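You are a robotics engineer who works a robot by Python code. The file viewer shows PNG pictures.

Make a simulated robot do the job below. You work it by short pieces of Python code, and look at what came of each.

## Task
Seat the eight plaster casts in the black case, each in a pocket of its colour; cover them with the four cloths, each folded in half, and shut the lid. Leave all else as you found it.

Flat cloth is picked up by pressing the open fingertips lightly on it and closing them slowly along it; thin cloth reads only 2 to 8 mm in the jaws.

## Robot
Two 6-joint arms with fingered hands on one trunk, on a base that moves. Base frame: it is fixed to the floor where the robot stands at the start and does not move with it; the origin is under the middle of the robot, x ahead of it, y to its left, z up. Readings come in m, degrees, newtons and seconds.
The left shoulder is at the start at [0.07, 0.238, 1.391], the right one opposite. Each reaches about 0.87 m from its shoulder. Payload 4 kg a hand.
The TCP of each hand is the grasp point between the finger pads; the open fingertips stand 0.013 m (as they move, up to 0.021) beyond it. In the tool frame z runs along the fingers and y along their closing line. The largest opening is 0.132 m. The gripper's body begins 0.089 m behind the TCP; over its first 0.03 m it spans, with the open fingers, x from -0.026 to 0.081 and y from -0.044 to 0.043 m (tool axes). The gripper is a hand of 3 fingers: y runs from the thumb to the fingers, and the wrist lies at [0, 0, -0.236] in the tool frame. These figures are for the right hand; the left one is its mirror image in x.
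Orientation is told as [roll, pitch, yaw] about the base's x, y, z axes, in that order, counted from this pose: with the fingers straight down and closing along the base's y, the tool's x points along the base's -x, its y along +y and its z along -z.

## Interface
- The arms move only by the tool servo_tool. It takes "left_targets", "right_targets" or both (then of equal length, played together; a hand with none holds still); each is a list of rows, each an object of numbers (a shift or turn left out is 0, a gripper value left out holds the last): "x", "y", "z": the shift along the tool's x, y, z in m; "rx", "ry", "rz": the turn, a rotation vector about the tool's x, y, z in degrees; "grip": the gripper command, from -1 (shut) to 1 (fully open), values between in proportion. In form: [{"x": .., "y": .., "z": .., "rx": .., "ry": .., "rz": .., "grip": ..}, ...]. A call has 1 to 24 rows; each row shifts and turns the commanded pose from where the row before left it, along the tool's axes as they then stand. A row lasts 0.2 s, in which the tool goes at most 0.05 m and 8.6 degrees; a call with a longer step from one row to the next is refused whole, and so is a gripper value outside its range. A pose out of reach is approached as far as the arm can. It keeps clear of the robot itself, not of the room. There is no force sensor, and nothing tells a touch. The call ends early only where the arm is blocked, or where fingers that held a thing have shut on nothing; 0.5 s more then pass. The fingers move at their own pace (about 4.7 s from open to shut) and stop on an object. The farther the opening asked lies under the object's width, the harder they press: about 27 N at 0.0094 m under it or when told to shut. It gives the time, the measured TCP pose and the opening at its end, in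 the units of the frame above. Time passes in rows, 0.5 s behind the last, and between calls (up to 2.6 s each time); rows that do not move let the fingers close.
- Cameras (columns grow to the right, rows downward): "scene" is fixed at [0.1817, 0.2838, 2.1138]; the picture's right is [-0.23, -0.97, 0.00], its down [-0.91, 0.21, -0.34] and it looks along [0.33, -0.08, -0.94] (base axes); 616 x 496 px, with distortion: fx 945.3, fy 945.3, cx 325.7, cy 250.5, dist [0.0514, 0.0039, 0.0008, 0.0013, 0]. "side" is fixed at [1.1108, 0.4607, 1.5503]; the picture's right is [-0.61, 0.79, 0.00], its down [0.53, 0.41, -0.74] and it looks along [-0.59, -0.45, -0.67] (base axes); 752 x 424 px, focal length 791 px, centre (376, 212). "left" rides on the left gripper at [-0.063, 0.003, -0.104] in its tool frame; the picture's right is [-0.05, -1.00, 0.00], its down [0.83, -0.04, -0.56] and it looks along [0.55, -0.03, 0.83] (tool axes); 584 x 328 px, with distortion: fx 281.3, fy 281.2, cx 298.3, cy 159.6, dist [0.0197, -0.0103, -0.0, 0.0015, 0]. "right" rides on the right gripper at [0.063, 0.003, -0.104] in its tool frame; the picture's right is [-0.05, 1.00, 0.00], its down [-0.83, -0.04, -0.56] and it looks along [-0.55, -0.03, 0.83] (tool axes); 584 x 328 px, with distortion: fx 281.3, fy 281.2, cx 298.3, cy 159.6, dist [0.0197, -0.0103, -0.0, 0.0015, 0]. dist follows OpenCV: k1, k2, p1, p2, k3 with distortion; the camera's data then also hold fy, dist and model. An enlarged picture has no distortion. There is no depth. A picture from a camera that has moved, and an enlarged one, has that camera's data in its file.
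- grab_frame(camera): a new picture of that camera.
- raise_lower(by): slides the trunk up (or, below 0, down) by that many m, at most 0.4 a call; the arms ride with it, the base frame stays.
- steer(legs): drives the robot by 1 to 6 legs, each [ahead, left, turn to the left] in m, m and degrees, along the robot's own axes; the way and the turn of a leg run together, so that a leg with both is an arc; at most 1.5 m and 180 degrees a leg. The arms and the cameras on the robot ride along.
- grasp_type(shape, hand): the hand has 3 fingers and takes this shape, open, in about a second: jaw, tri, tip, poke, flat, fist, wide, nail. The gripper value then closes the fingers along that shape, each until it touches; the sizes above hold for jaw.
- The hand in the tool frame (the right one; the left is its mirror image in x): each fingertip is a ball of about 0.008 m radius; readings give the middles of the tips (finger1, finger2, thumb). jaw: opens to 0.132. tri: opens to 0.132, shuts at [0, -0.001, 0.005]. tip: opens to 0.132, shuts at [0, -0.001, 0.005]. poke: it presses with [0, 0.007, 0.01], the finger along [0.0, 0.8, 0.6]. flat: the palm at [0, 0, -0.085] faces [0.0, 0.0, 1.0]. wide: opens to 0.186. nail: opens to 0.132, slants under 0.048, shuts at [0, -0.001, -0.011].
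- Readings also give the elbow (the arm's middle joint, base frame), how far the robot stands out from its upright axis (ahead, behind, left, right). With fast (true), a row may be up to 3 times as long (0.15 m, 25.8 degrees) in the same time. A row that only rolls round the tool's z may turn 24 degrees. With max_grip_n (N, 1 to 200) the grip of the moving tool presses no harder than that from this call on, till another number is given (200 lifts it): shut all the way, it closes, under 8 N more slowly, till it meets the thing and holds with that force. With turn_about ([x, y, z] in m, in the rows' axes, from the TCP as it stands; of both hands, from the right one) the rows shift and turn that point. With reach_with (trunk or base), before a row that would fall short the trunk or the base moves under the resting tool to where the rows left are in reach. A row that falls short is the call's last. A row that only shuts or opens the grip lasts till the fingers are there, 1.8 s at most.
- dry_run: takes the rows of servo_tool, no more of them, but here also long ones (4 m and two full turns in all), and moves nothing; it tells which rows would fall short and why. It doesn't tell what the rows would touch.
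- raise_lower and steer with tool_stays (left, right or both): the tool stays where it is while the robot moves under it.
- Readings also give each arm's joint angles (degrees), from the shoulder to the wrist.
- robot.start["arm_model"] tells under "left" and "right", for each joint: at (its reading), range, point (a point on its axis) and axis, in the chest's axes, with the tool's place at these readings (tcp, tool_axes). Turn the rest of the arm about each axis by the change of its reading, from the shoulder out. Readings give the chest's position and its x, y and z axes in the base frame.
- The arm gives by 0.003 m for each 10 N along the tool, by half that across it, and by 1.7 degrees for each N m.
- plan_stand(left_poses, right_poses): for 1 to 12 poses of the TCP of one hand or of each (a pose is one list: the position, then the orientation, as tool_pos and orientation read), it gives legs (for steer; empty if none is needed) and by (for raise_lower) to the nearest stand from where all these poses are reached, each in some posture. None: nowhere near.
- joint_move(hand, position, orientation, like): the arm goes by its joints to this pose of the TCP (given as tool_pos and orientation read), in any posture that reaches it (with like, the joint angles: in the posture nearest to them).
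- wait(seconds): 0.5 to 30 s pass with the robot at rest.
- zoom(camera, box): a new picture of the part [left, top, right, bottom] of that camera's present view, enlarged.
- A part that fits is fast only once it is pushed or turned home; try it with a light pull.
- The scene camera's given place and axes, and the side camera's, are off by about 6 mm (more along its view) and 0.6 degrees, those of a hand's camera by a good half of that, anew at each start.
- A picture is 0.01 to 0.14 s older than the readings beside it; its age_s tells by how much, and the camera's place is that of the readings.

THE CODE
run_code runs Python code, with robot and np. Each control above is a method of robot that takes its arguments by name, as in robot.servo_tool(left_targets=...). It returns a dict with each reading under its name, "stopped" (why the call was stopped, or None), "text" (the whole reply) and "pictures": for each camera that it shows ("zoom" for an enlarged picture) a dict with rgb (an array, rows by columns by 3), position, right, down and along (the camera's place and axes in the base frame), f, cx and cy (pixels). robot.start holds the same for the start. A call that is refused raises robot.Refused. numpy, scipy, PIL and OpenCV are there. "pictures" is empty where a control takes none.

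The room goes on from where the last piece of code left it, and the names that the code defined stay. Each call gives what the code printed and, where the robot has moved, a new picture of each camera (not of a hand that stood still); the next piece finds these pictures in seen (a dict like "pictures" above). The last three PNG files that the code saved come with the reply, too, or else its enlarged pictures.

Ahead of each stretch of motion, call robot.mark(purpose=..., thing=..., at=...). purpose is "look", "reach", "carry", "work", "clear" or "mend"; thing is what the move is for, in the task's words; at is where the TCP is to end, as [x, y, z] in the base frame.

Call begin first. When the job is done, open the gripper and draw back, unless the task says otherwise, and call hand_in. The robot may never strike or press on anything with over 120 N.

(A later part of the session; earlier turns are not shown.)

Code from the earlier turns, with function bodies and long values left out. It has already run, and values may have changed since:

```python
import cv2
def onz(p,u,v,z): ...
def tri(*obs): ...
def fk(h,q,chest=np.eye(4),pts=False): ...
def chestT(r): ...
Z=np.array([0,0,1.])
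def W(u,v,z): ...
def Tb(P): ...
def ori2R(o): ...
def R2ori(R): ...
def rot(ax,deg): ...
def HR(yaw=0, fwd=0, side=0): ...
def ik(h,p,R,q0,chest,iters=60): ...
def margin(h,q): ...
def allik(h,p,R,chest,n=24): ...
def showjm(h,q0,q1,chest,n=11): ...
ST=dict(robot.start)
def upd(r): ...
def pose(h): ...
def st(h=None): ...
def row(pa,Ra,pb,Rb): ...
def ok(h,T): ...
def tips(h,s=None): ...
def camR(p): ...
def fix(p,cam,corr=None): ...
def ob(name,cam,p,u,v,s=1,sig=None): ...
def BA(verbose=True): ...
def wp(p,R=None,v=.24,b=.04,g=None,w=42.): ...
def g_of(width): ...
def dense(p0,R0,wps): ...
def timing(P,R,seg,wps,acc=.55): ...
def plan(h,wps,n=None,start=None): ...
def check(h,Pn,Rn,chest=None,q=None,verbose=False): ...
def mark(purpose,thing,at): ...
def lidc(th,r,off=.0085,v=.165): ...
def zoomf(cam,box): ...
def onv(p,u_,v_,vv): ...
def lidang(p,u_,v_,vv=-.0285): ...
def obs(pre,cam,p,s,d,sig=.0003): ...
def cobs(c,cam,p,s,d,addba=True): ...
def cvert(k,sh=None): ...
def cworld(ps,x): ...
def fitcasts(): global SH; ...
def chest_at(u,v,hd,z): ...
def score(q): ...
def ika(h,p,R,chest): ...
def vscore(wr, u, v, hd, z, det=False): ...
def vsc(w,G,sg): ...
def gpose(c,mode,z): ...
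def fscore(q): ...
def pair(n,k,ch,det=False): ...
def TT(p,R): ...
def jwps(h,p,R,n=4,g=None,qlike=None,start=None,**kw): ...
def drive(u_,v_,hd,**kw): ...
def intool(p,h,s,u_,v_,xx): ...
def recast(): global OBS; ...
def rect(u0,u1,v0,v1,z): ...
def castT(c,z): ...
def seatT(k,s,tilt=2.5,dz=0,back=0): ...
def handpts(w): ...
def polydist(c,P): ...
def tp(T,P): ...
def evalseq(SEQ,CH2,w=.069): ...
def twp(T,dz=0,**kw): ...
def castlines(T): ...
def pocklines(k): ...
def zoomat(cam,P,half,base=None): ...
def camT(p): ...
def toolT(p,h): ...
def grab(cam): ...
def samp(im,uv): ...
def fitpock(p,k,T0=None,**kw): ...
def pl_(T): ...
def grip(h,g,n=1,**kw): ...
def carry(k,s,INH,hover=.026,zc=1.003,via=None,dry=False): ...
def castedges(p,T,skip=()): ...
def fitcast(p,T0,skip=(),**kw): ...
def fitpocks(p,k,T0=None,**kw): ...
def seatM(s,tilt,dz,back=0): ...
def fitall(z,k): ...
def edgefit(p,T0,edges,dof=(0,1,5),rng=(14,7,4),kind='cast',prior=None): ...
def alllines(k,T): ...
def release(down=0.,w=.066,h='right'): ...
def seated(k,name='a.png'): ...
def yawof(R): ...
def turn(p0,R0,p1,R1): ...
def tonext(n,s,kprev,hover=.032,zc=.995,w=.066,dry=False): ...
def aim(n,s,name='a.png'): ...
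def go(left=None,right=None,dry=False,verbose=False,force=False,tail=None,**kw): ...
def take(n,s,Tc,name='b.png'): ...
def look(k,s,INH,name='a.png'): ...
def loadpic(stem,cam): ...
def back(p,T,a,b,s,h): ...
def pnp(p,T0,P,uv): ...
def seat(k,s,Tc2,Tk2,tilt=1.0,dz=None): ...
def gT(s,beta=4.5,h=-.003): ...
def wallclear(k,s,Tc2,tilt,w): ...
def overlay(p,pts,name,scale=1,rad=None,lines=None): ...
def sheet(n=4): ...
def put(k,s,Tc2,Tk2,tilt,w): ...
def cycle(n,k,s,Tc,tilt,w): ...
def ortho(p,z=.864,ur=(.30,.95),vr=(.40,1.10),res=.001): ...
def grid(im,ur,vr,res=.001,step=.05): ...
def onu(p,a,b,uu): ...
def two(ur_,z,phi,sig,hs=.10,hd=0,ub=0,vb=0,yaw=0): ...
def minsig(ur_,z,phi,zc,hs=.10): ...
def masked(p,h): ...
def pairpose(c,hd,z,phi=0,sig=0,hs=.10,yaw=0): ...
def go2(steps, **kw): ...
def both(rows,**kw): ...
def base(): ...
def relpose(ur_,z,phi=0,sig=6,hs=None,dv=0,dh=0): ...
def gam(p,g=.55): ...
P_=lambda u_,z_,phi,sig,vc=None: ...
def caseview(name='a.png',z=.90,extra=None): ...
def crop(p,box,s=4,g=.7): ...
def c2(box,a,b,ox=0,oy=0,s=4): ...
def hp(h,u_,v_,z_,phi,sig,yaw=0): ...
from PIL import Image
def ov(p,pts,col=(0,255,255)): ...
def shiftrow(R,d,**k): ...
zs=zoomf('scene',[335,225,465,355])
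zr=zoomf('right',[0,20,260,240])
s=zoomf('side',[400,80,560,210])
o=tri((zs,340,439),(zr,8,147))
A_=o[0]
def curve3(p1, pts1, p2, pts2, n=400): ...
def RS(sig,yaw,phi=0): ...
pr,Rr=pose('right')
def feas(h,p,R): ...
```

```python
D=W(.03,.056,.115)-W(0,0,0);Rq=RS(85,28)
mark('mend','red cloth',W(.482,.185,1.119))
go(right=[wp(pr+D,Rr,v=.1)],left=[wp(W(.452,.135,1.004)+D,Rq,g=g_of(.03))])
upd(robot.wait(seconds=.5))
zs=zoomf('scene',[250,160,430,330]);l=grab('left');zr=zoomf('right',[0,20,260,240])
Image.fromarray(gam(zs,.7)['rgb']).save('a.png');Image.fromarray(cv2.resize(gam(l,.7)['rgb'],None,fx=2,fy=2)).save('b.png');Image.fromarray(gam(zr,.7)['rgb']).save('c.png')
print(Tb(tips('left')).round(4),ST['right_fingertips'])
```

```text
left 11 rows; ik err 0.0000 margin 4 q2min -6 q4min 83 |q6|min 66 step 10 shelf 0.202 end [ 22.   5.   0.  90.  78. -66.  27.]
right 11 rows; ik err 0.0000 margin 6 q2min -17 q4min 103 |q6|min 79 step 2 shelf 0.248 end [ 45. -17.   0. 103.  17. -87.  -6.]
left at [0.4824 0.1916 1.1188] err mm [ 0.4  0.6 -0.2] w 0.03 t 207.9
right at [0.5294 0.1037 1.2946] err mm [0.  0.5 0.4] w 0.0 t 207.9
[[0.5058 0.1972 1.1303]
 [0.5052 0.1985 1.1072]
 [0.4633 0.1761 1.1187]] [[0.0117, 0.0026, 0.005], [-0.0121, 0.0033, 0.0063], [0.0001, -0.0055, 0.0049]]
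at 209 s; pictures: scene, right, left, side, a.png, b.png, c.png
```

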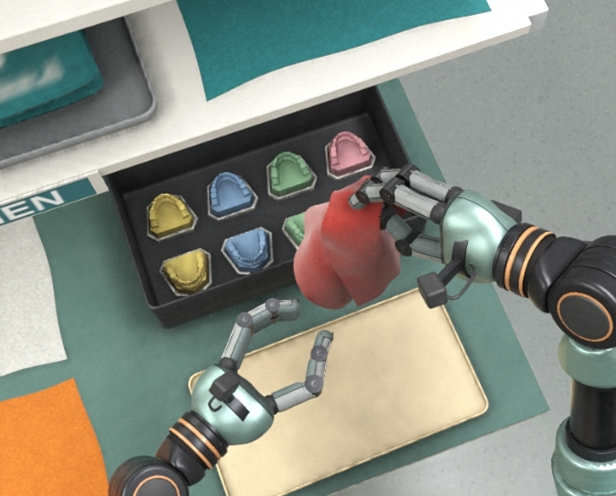

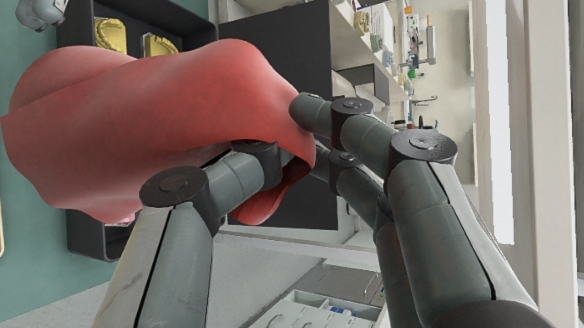

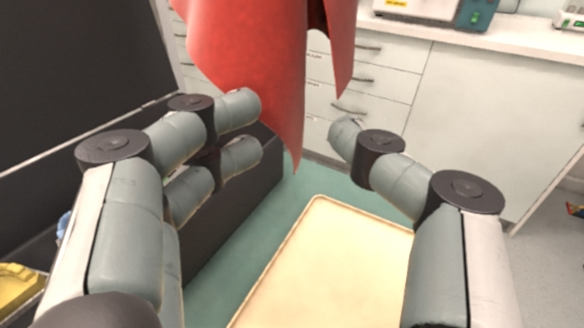

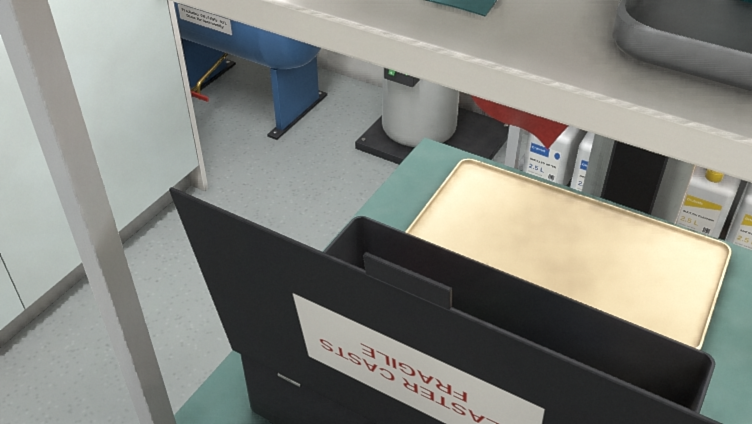

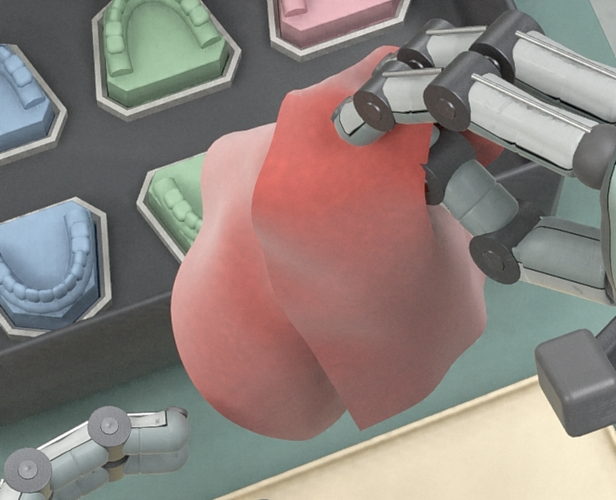

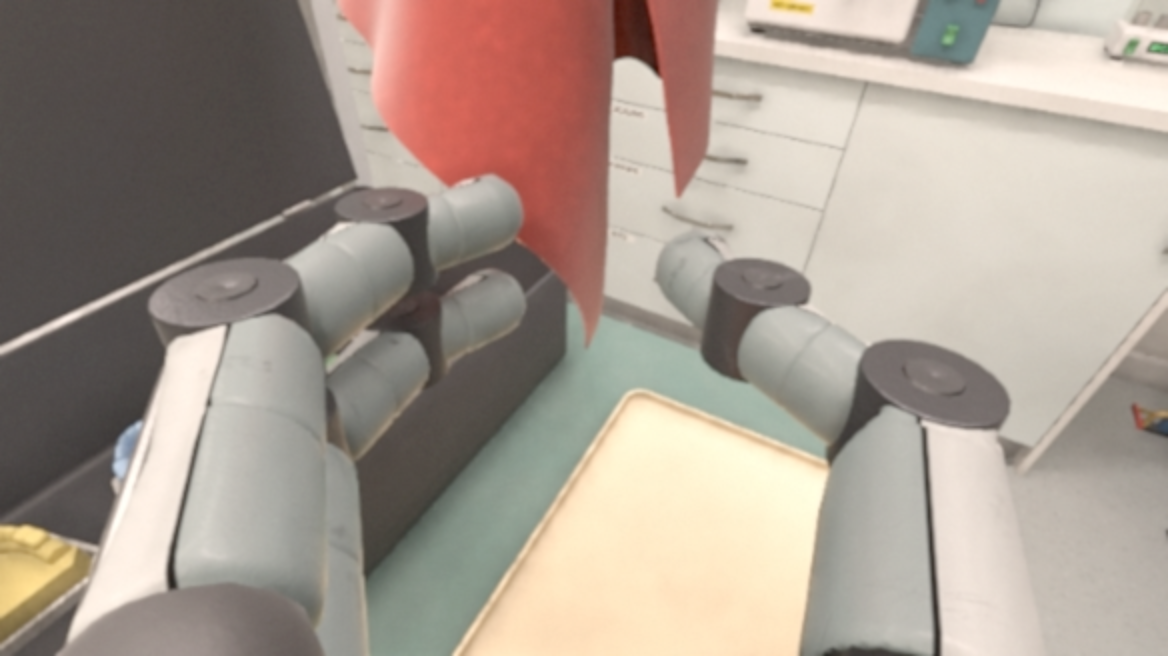

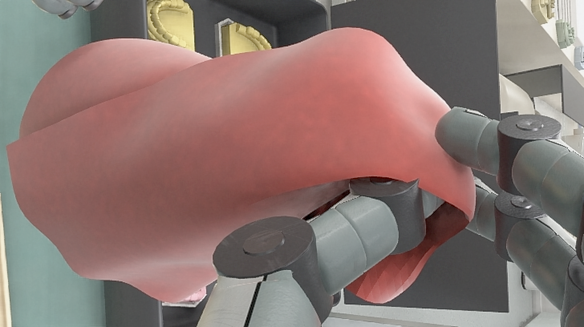

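```python
o=tri((zs,360,430),(l,339.5,99));print('A',Tb(o[0]).round(4),o[1])
o=tri((zs,360,430),(zr,6,146));print('A',Tb(o[0]).round(4),o[1])
o=tri((l,339.5,99),(zr,6,146));print('A',Tb(o[0]).round(4),o[1])
print('edge',curve3(l,[(335,70),(331,38),(324,5)],zs,[(360,430),(343,402),(315,355),(275,300),(252,215)]).round(4))
print('bulge front',curve3(l,[(301,140),(304,70),(307,10)],zs,[(345,410),(320,436),(280,440),(235,428),(190,385),(171,310)]).round(4))
print([Tb(onv(l,305,50,v_)).round(3) for v_ in(.13,.14,.15,.16)])
print([Tb(onv(l,356,50,v_)).round(3) for v_ in(.09,.10,.11,.12)])
```

```text
A [0.4864 0.1298 1.1118] [0.0005, 0.0005]
A [0.4894 0.1277 1.095 ] [0.002, 0.002]
A [0.4853 0.1262 1.1095] [0.0018, 0.0018]
edge [[0.4899 0.1335 1.1304 0.    ]
 [0.4931 0.137  1.1479 0.    ]
 [0.4974 0.1403 1.1632 0.    ]]
bulge front [[0.4991 0.1534 1.0902 0.    ]
 [0.4915 0.1703 1.1421 0.    ]
 [0.4879 0.178  1.1682 0.    ]]
[array([0.511, 0.13 , 1.136]), array([0.506, 0.14 , 1.14 ]), array([0.501, 0.15 , 1.144]), array([0.497, 0.16 , 1.147])]
[array([0.492, 0.09 , 1.129]), array([0.49 , 0.1  , 1.133]), array([0.487, 0.11 , 1.136]), array([0.484, 0.12 , 1.139])]
at 209 s; pictures: none, as the robot has not moved
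```

```python
mark('mend','red cloth',W(.477,.109,1.134))
go(left=[wp(W(.4765,.165,1.134),Rq,v=.1,b=.015),wp(W(.4765,.109,1.134),Rq,v=.07)])
zs=zoomf('scene',[270,200,430,350]);l=grab('left')
Image.fromarray(gam(zs,.7)['rgb']).save('a.png');Image.fromarray(cv2.resize(gam(l,.7)['rgb'],None,fx=2,fy=2)).save('b.png')
print(Tb(tips('left')).round(4),ST['right_fingertips'])
```

```text
left 6 rows; ik err 0.0000 margin 14 q2min -9 q4min 92 |q6|min 67 step 3 shelf 0.308 end [ 22.  -9.   0.  93.  63. -67.  30.]
left at [0.4755 0.1084 1.1343] err mm [-1.  -0.6  0.3] w 0.03 t 211.2
[[0.499  0.1139 1.1458]
 [0.4983 0.115  1.1227]
 [0.4563 0.0929 1.1345]] [[0.0117, 0.0026, 0.005], [-0.0121, 0.0033, 0.0063], [0.0001, -0.0055, 0.0049]]
at 212 s; pictures: scene, left, side, a.png, b.png
```

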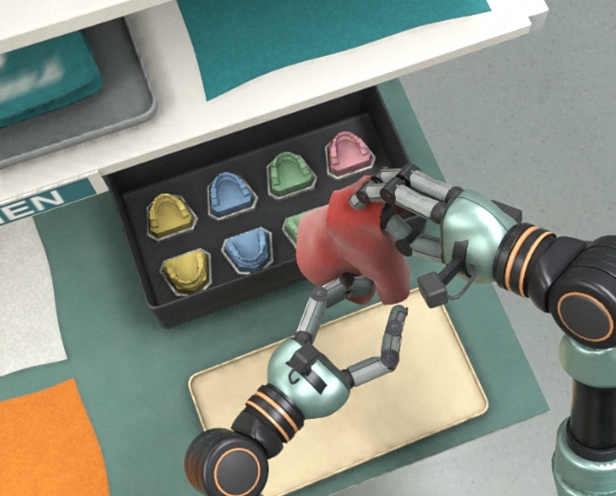

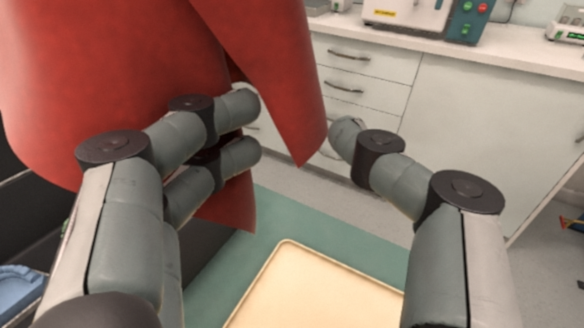

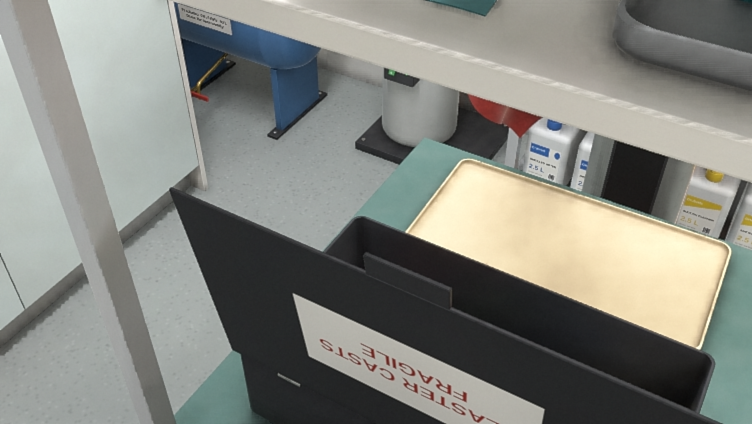

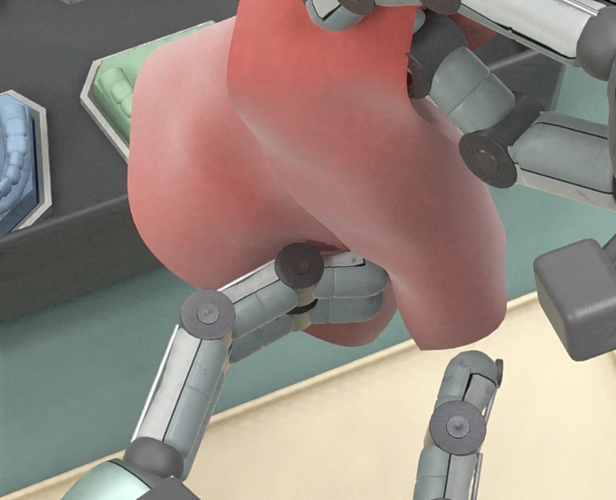

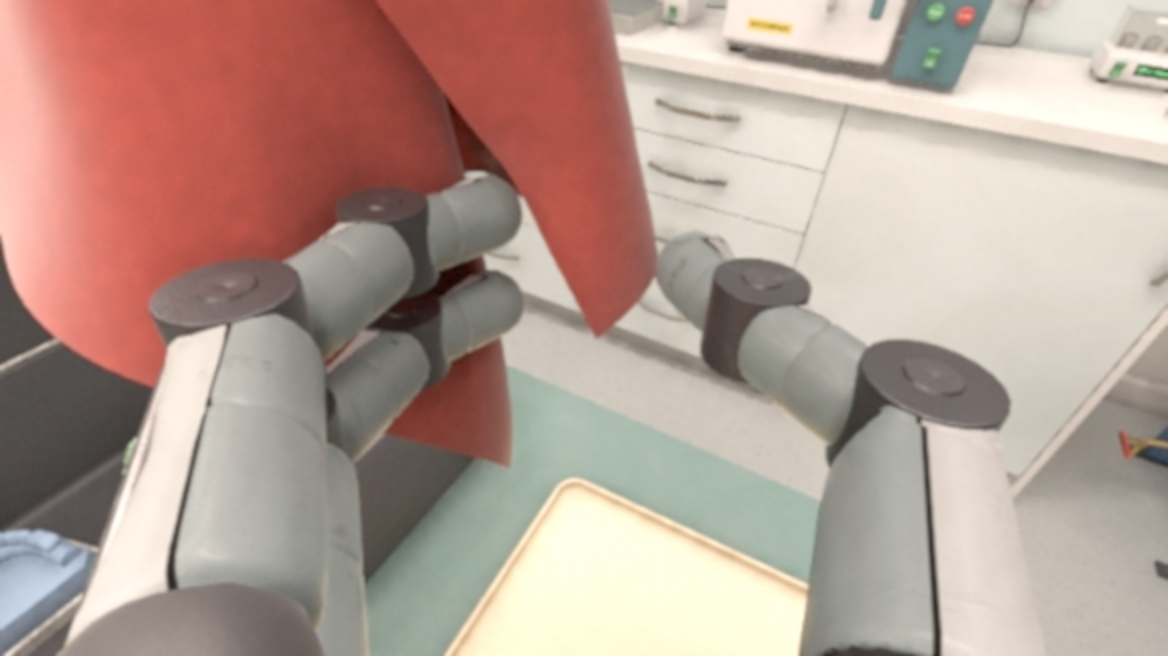

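```python
zs=zoomf('scene',[330,235,440,335]);zl=zoomf('left',[170,0,400,200]);zr=zoomf('right',[0,60,200,260])
Image.fromarray(gam(zs,.7)['rgb']).save('a.png');Image.fromarray(gam(zl,.7)['rgb']).save('b.png');Image.fromarray(gam(zr,.7)['rgb']).save('c.png')
```

```text
at 215 s; pictures: a.png, b.png, c.png
```

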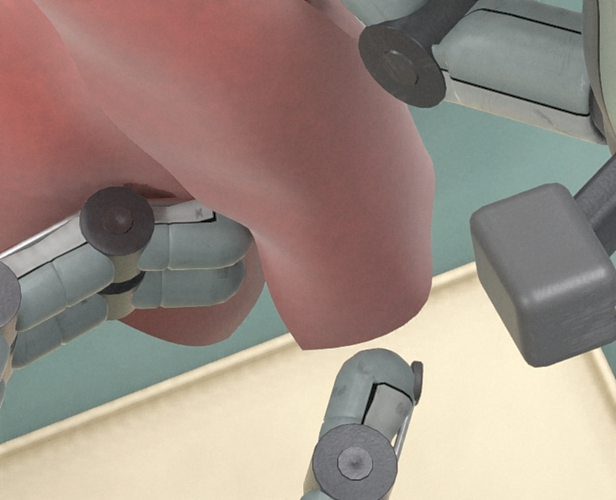

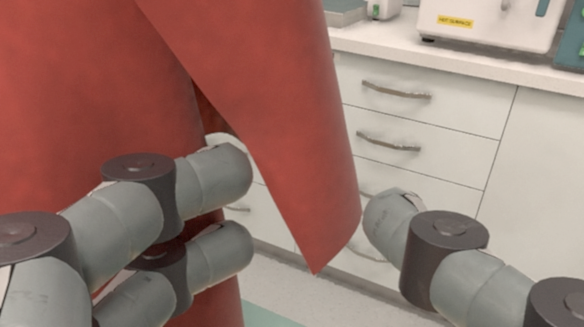

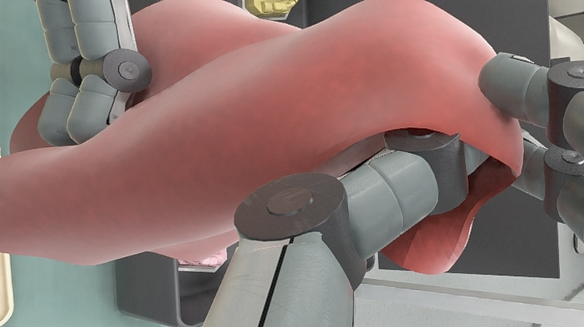

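```python
o=tri((zs,304,349),(zl,315,275));print('A',Tb(o[0]).round(4),o[1])
print('edge',curve3(zl,[(295,240),(270,195),(245,150),(215,110),(190,72),(140,5)],zs,[(304,349),(283,315),(266,280),(255,233),(225,215),(195,198),(160,165),(110,120),(75,60)]).round(4))
print('hem',curve3(zl,[(330,262),(348,240),(360,218)],zs,[(304,349),(345,344),(390,332),(420,312),(431,285)]).round(4))
print(Tb(tips('left')).round(4));print(Tb(pose('left')[0]))
```

```text
A [0.4772 0.1023 1.1139] [0.0002, 0.0002]
edge [[0.4825 0.1058 1.1275 0.    ]
 [0.4894 0.1082 1.1415 0.    ]
 [0.4959 0.1097 1.1536 0.    ]
 [0.499  0.1166 1.1656 0.    ]
 [0.5009 0.1214 1.175  0.    ]
 [0.5062 0.1274 1.188  0.    ]]
hem [[0.4754 0.0955 1.1151 0.    ]
 [0.4731 0.0878 1.1199 0.    ]
 [0.4706 0.0863 1.1283 0.    ]]
[[0.499  0.1139 1.1458]
 [0.4983 0.115  1.1227]
 [0.4563 0.0929 1.1345]]
[0.4755 0.1084 1.1343]
at 215 s; pictures: none, as the robot has not moved
```

```python
pr,Rr=pose('right');D2=W(.13,.04,-.055)-W(0,0,0);Rq2=RS(85,60)
print({k:robot.start['arm_model']['left'][k] for k in list(robot.start['arm_model']['left'])[:1]} if False else '')
WL=[wp(W(.468,.17,1.132),RS(85,30),v=.15,g=g_of(.045)),wp(W(.595,.225,1.079),Rq2)]
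WR=[wp(pr+D2,Rr,v=.11)]
go(left=WL,right=WR,dry=True)
print(feas('left',W(.614,.135,1.079),Rq2))
```

```text
left 8 rows; ik err 0.0000 margin 16 q2min -7 q4min 80 |q6|min 35 step 7 shelf 0.311 end [ 24.  -4.   0.  80.  55. -35.  34.]
right 8 rows; ik err 0.0000 margin 7 q2min -16 q4min 62 |q6|min 60 step 7 shelf 0.121 end [ 58. -14.   0.  62.  22. -60. -13.]
every row is in reach
left fingertips at the last pose, as now bent (base frame): [[0.576, 0.317, 1.091], [0.574, 0.318, 1.067], [0.556, 0.275, 1.079]]
right fingertips at the last pose, as now bent (base frame): [[0.634, 0.237, 1.243], [0.648, 0.219, 1.236], [0.636, 0.227, 1.232]]
(False, array([ 29., -15.,   0.,  70.,  47., -29.,  31.]))
at 218 s; pictures: scene, side
```

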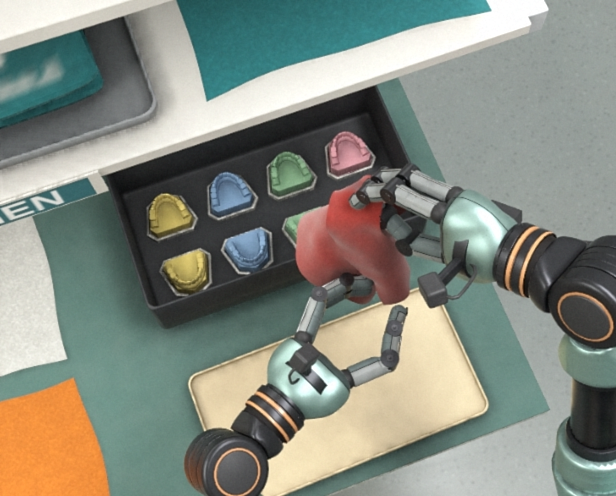

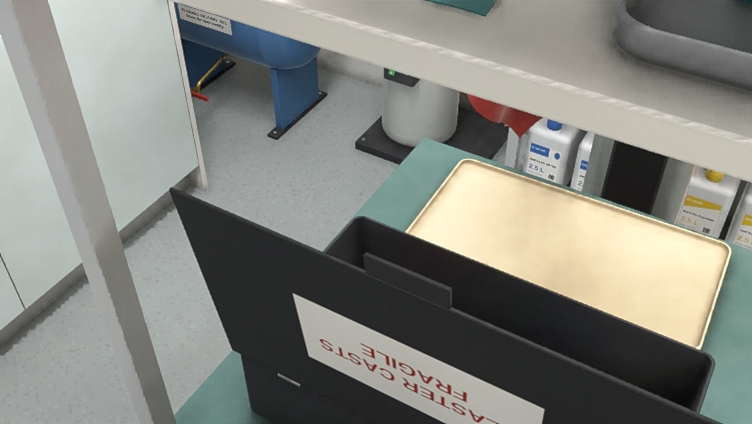

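```python
for d,yr,yl in[((.16,.055,-.05),0,60),((.165,.07,-.05),0,60),((.17,.05,-.05),-8,52)]:
    D2=W(*d)-W(0,0,0)
    print(d,yr,feas('right',pr+D2,rot(Z,yr)@Rr),feas('left',W(.484,.095,1.134)+D2,RS(85,yl)))
```

```text
(0.16, 0.055, -0.05) 0 (True, array([ 67., -14.,   0.,  46.,  24., -52., -15.])) (True, array([ 35., -12.,   0.,  62.,  53., -27.,  28.]))
(0.165, 0.07, -0.05) 0 (True, array([ 69., -15.,   0.,  41.,  24., -49., -15.])) (True, array([ 36., -10.,   0.,  61.,  56., -28.,  27.]))
(0.17, 0.05, -0.05) -8 (True, array([ 66., -16.,   0.,  47.,  13., -49.,  -4.])) (True, array([ 42.,  -9.,   0.,  52.,  69., -34.,  14.]))
at 221 s; pictures: scene, side
```

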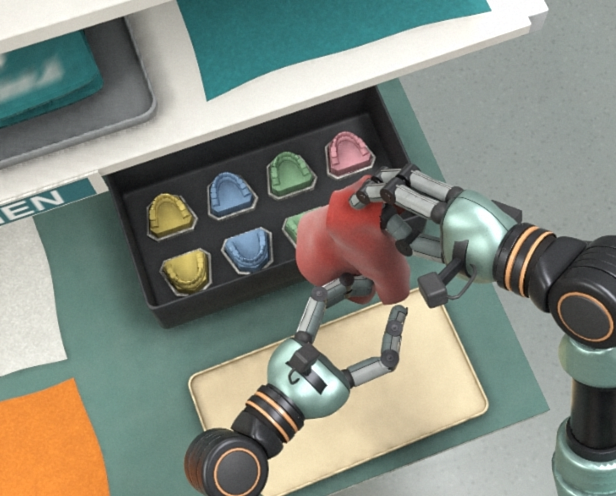

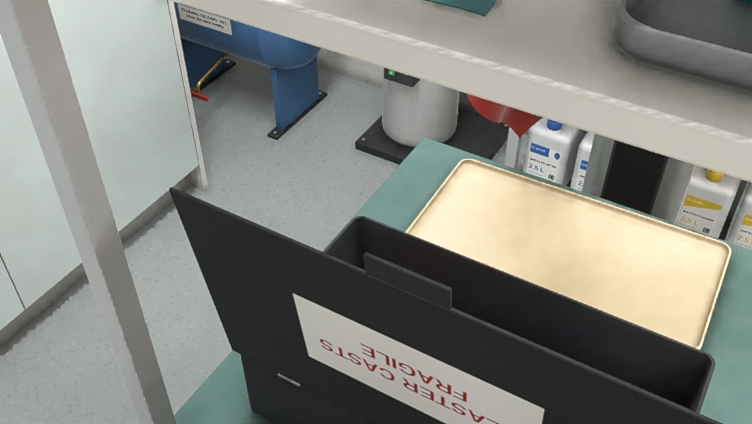

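```python
D2=W(.165,.06,-.06)-W(0,0,0);Rq2=RS(85,57)
mark('mend','red cloth',W(.632,.245,1.074))
WL=[wp(W(.475,.185,1.130),RS(85,31),v=.2,g=g_of(.042)),wp(W(.632,.245,1.074),Rq2)]
WR=[wp(pr+D2,rot(Z,-8)@Rr,v=.11)]
go(left=WL,right=WR)
upd(robot.wait(seconds=.8))
zs=zoomf('scene',[200,110,360,260]);l=grab('left');zr=zoomf('right',[0,20,260,240])
Image.fromarray(gam(zs,.7)['rgb']).save('a.png');Image.fromarray(cv2.resize(gam(l,.7)['rgb'],None,fx=2,fy=2)).save('b.png');Image.fromarray(gam(zr,.7)['rgb']).save('c.png')
print(Tb(tips('left')).round(4),ST['right_fingertips'])
```

```text
left 10 rows; ik err 0.0000 margin 15 q2min -8 q4min 66 |q6|min 36 step 6 shelf 0.308 end [ 32.   0.   0.  66.  69. -36.  23.]
right 10 rows; ik err 0.0000 margin 5 q2min -18 q4min 48 |q6|min 48 step 8 shelf 0.104 end [ 64. -18.   0.  48.  11. -48.  -4.]
left at [0.6322 0.2462 1.0744] err mm [0.2 1.2 0.4] w 0.0414 t 224.4
right at [0.6945 0.1631 1.2343] err mm [ 0.1 -0.   0.1] w 0.0 t 224.4
[[0.6528 0.2676 1.0863]
 [0.651  0.2681 1.0614]
 [0.62   0.2188 1.0742]] [[0.0117, 0.0026, 0.005], [-0.0121, 0.0033, 0.0063], [0.0001, -0.0055, 0.0049]]
at 226 s; pictures: scene, right, left, side, a.png, b.png, c.png
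```

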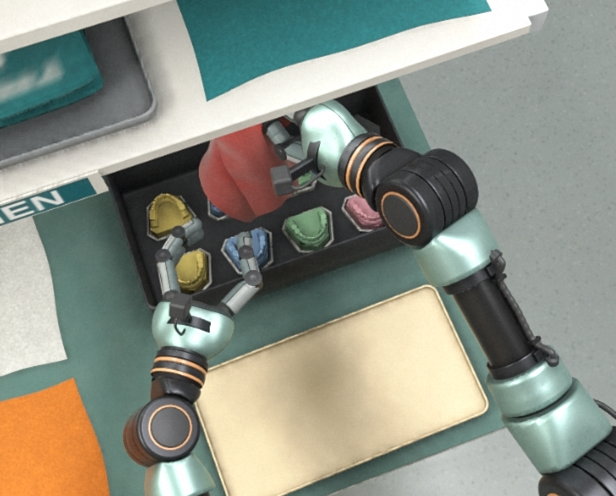

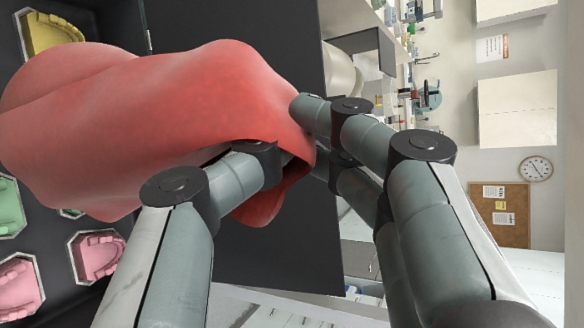

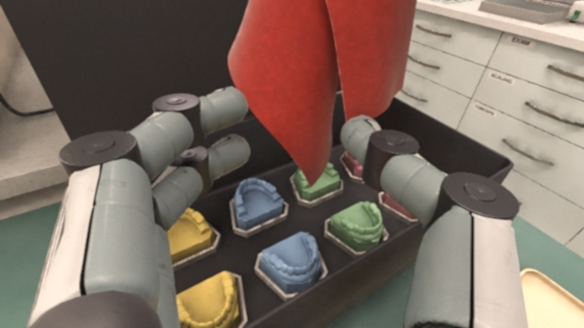

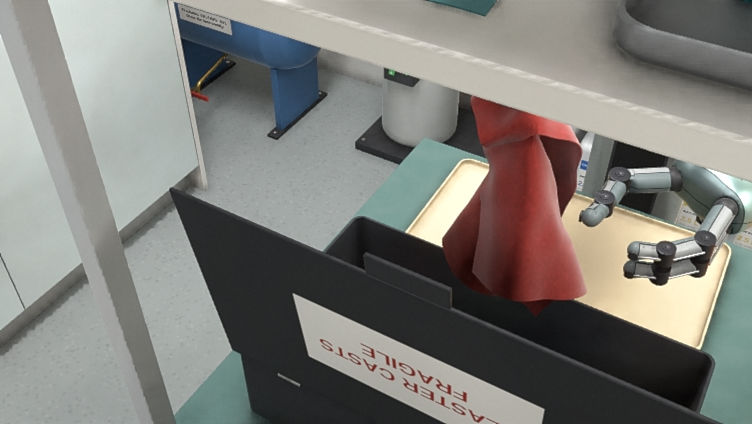

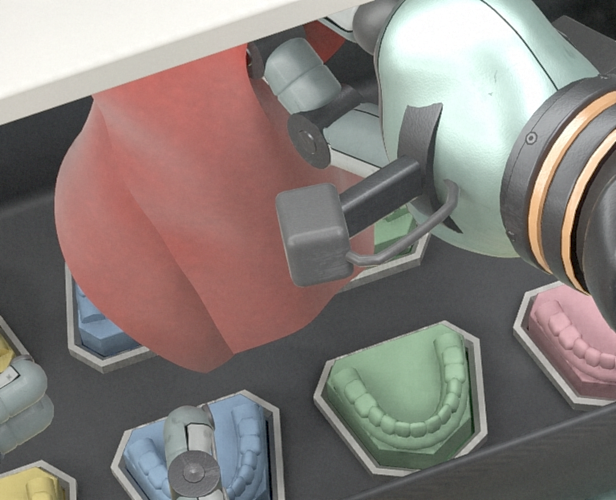

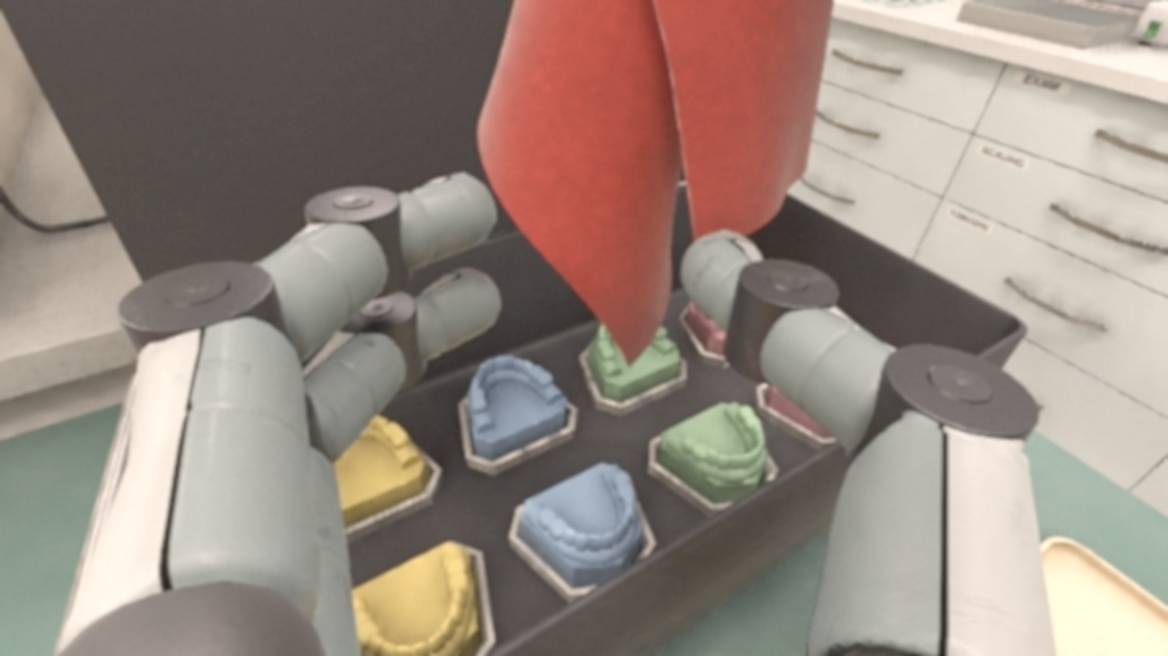

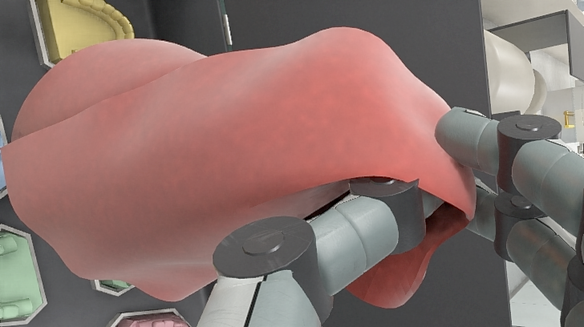

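```python
o=tri((zs,233,354),(l,347.5,119));print('A',Tb(o[0]).round(4),o[1])
print('edge',curve3(l,[(344,95),(339,60),(333,25),(327,2)],zs,[(233,354),(205,305),(180,265),(155,225),(130,185),(110,140),(95,100)]).round(4))
print('hem',curve3(l,[(365,117),(385,111),(396,95),(403,85)],zs,[(233,354),(270,343),(300,330),(322,312),(340,290),(375,245)]).round(4))
s=zoomf('side',[430,100,660,330]);Image.fromarray(gam(s,.7)['rgb']).save('a.png')
o=tri((grab('side'),535,316),(l,316,182));print('LL',Tb(o[0]).round(4),o[1])
print('bulge hem',curve3(l,[(303,165),(285,147),(265,124),(248,97),(240,70)],zs,[(228,360),(205,373),(170,362),(130,335),(90,290),(62,240),(55,190),(70,150),(95,100)]).round(4))
```

```text
A [0.651  0.1953 1.0595] [0.0022, 0.0022]
edge [[0.6583 0.1972 1.0736 0.    ]
 [0.6631 0.2005 1.0929 0.    ]
 [0.6679 0.2037 1.1097 0.    ]
 [0.672  0.2058 1.1195 0.    ]]
hem [[0.6477 0.1875 1.0616 0.    ]
 [0.6488 0.169  1.0602 0.    ]
 [0.6429 0.1708 1.0743 0.    ]
 [0.6397 0.1717 1.0819 0.    ]]
LL [0.6754 0.1992 0.9886] [0.0027, 0.0027]
bulge hem [[0.6709 0.2137 1.0176 0.0001]
 [0.6788 0.2241 1.0322 0.0001]
 [0.6922 0.232  1.0456 0.    ]
 [0.7066 0.2366 1.0599 0.    ]
 [0.7191 0.2355 1.0735 0.    ]]
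at 229 s; pictures: a.png
```

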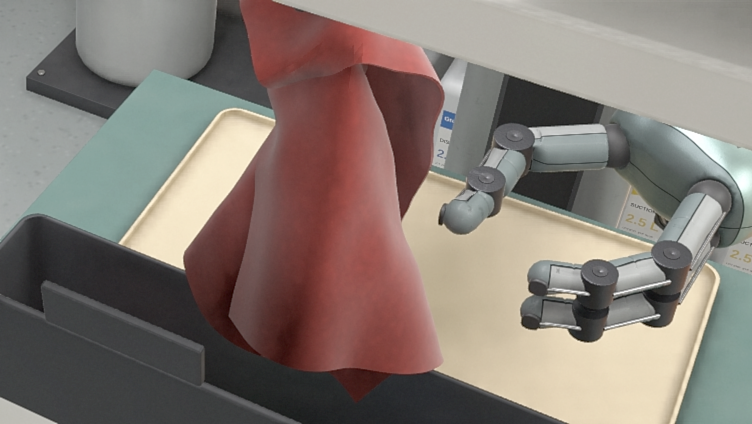

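```python
mark('mend','red cloth',W(.6495,.167,1.080))
go(left=[wp(W(.6495,.222,1.080),Rq2,v=.1,b=.012),wp(W(.6495,.167,1.080),Rq2,v=.07)])
zs=zoomf('scene',[200,140,330,270]);l=grab('left');s=zoomf('side',[430,150,660,330])
Image.fromarray(gam(zs,.7)['rgb']).save('a.png');Image.fromarray(cv2.resize(gam(l,.7)['rgb'],None,fx=2,fy=2)).save('b.png');Image.fromarray(gam(s,.7)['rgb']).save('c.png')
print(Tb(tips('left')).round(4),ST['right_fingertips'])
```

```text
left 6 rows; ik err 0.0000 margin 14 q2min -9 q4min 59 |q6|min 30 step 3 shelf 0.294 end [ 37.  -9.   0.  59.  62. -30.  21.]
left at [0.6492 0.1665 1.0805] err mm [-0.3 -0.5  0.5] w 0.0414 t 231.7
[[0.6696 0.188  1.0927]
 [0.6679 0.1884 1.0678]
 [0.6369 0.1392 1.0806]] [[0.0117, 0.0026, 0.005], [-0.0121, 0.0033, 0.0063], [0.0001, -0.0055, 0.0049]]
at 232 s; pictures: scene, left, side, a.png, b.png, c.png
```

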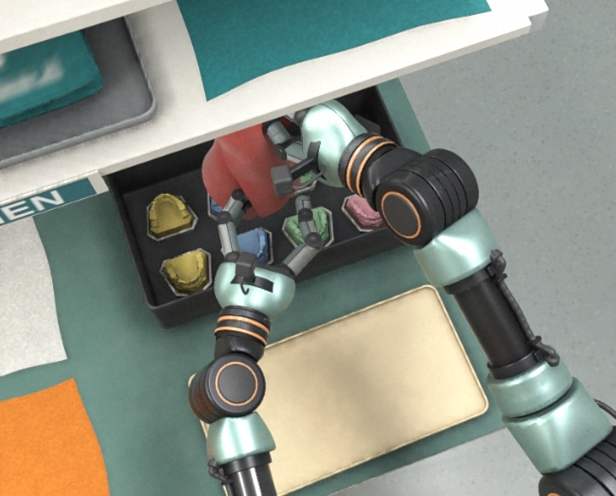

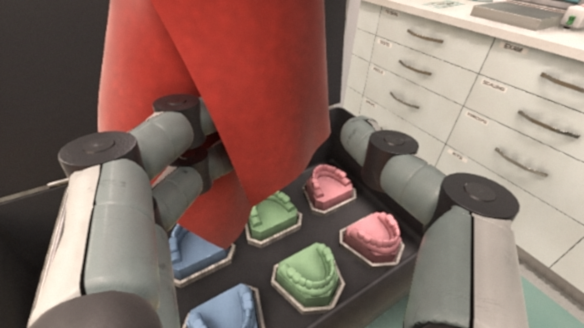

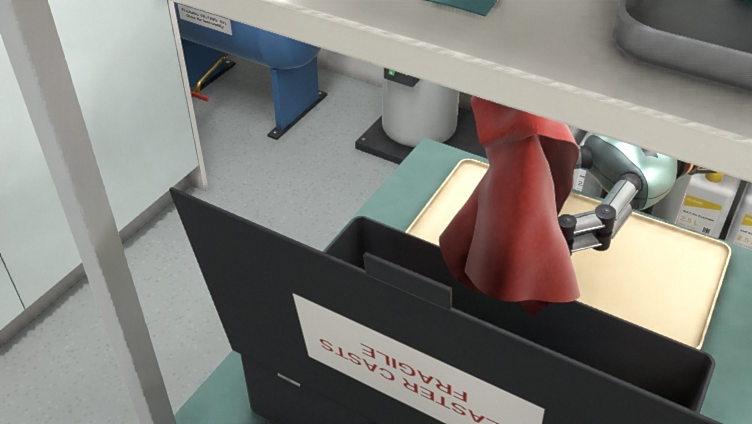

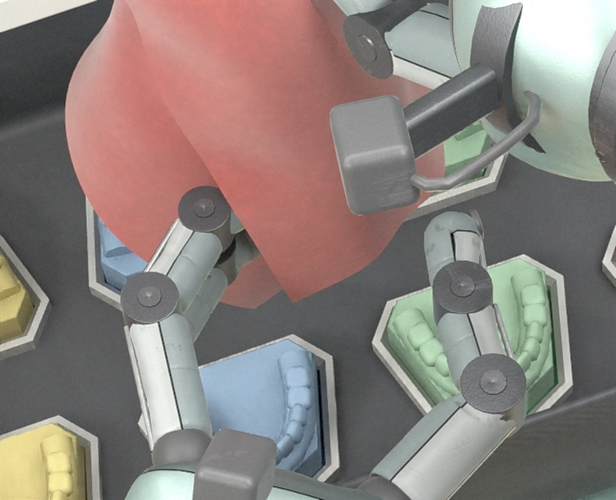

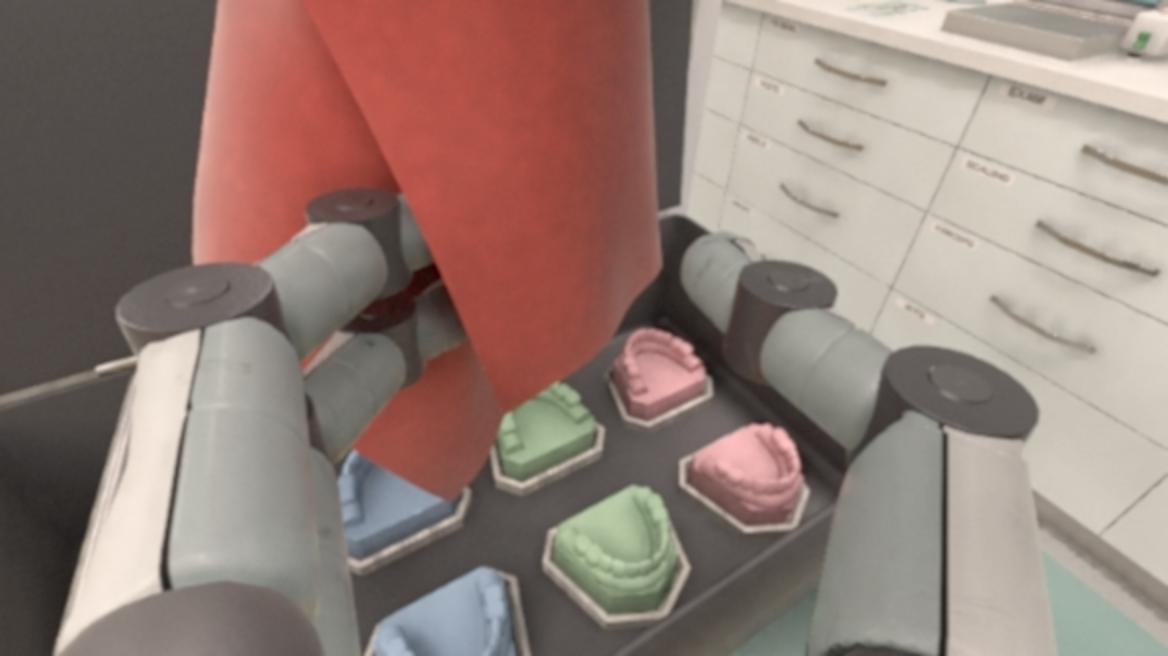

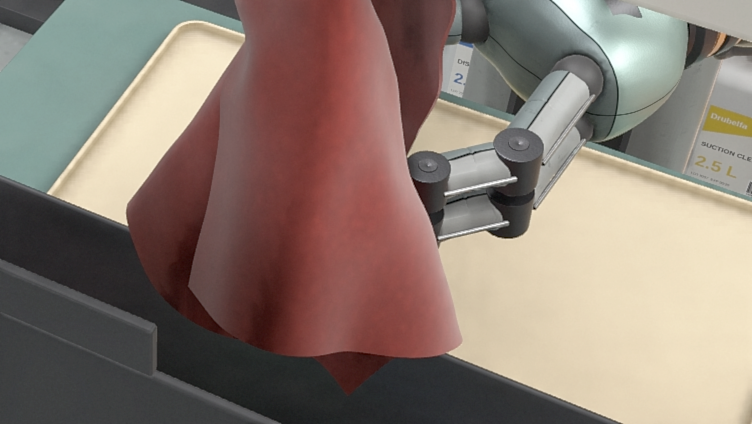

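```python
Rl=pose('left')[1]
r=upd(robot.servo_tool(left_targets=[shiftrow(Rl,[0,0,.003],grip=-1.),dict(grip=-1.),dict(grip=-1.)]));print(r['stopped'],ST['left_fingertips'],ST['left_gripper_width'],ST['t'])
zs=zoomf('scene',[200,140,330,270]);l=grab('left')
Image.fromarray(gam(zs,.7)['rgb']).save('a.png');Image.fromarray(cv2.resize(gam(l,.7)['rgb'],None,fx=2,fy=2)).save('b.png')
```

```text
None [[-0.0122, 0.0195, 0.0057], [0.0118, 0.0173, 0.0041], [0.0007, -0.017, 0.0041]] 0.0178 235.0
at 235 s; pictures: scene, left, side, a.png, b.png
```

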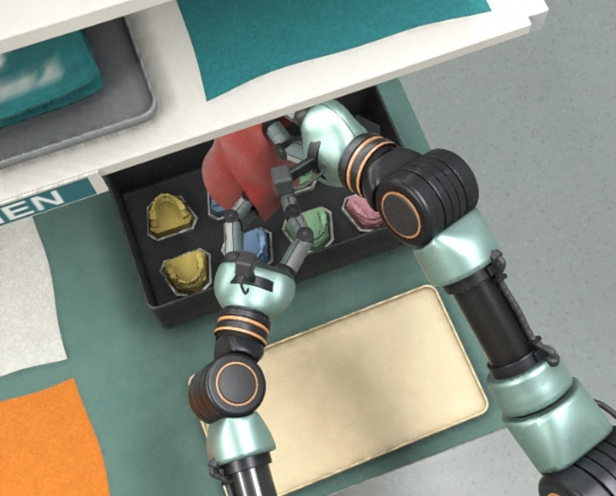

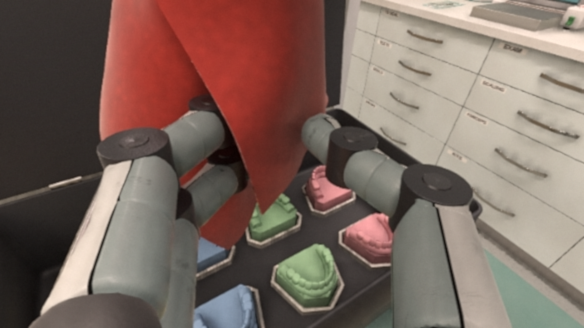

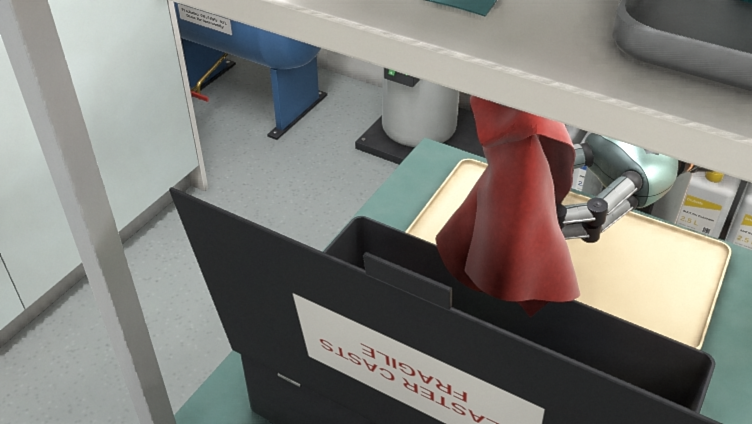

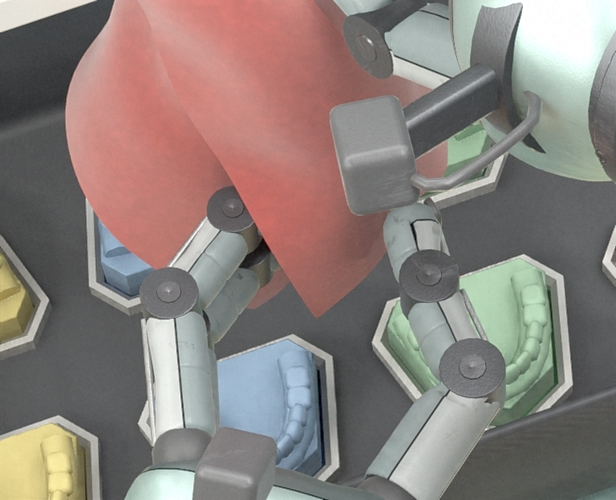

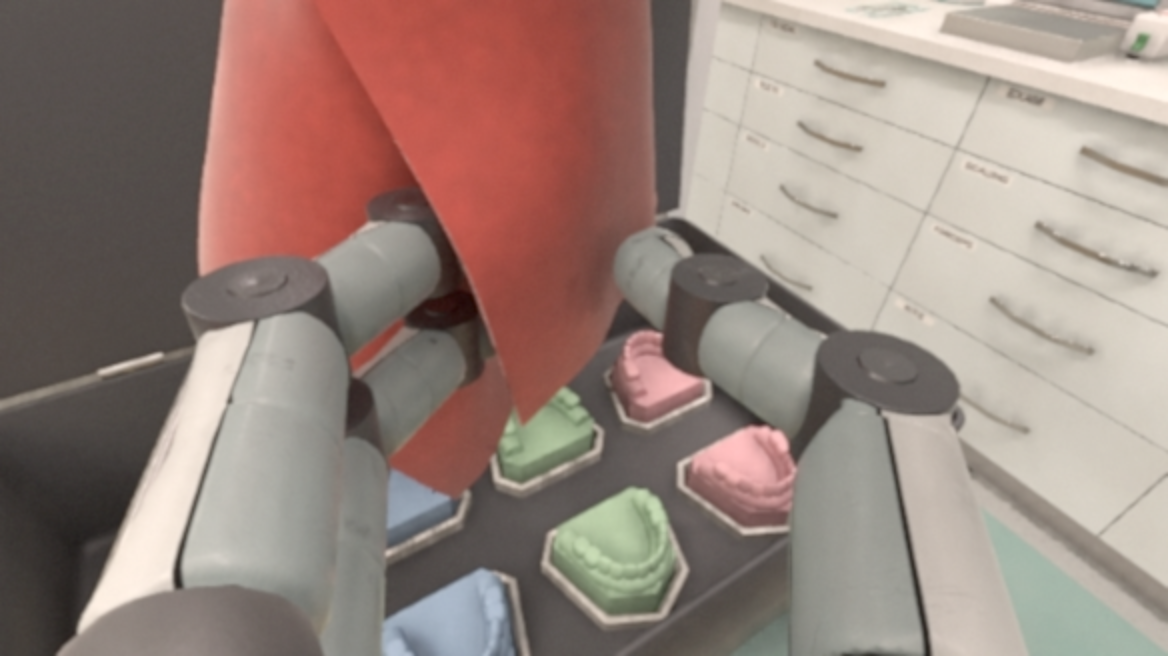

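```python
upd(robot.wait(seconds=.5));print(ST['left_fingertips'],ST['left_gripper_width'],ST['right_fingertips'],ST['t'])
zs=zoomf('scene',[200,140,330,270]);l=grab('left')
Image.fromarray(gam(zs,.7)['rgb']).save('a.png');Image.fromarray(cv2.resize(gam(l,.7)['rgb'],None,fx=2,fy=2)).save('b.png')
```

```text
[[-0.012, 0.0062, 0.0054], [0.0115, 0.0045, 0.0061], [-0.0003, -0.007, 0.0054]] 0.0 [[0.0117, 0.0026, 0.005], [-0.0121, 0.0033, 0.0063], [0.0001, -0.0055, 0.0049]] 238.8
at 239 s; pictures: scene, left, side, a.png, b.png
```

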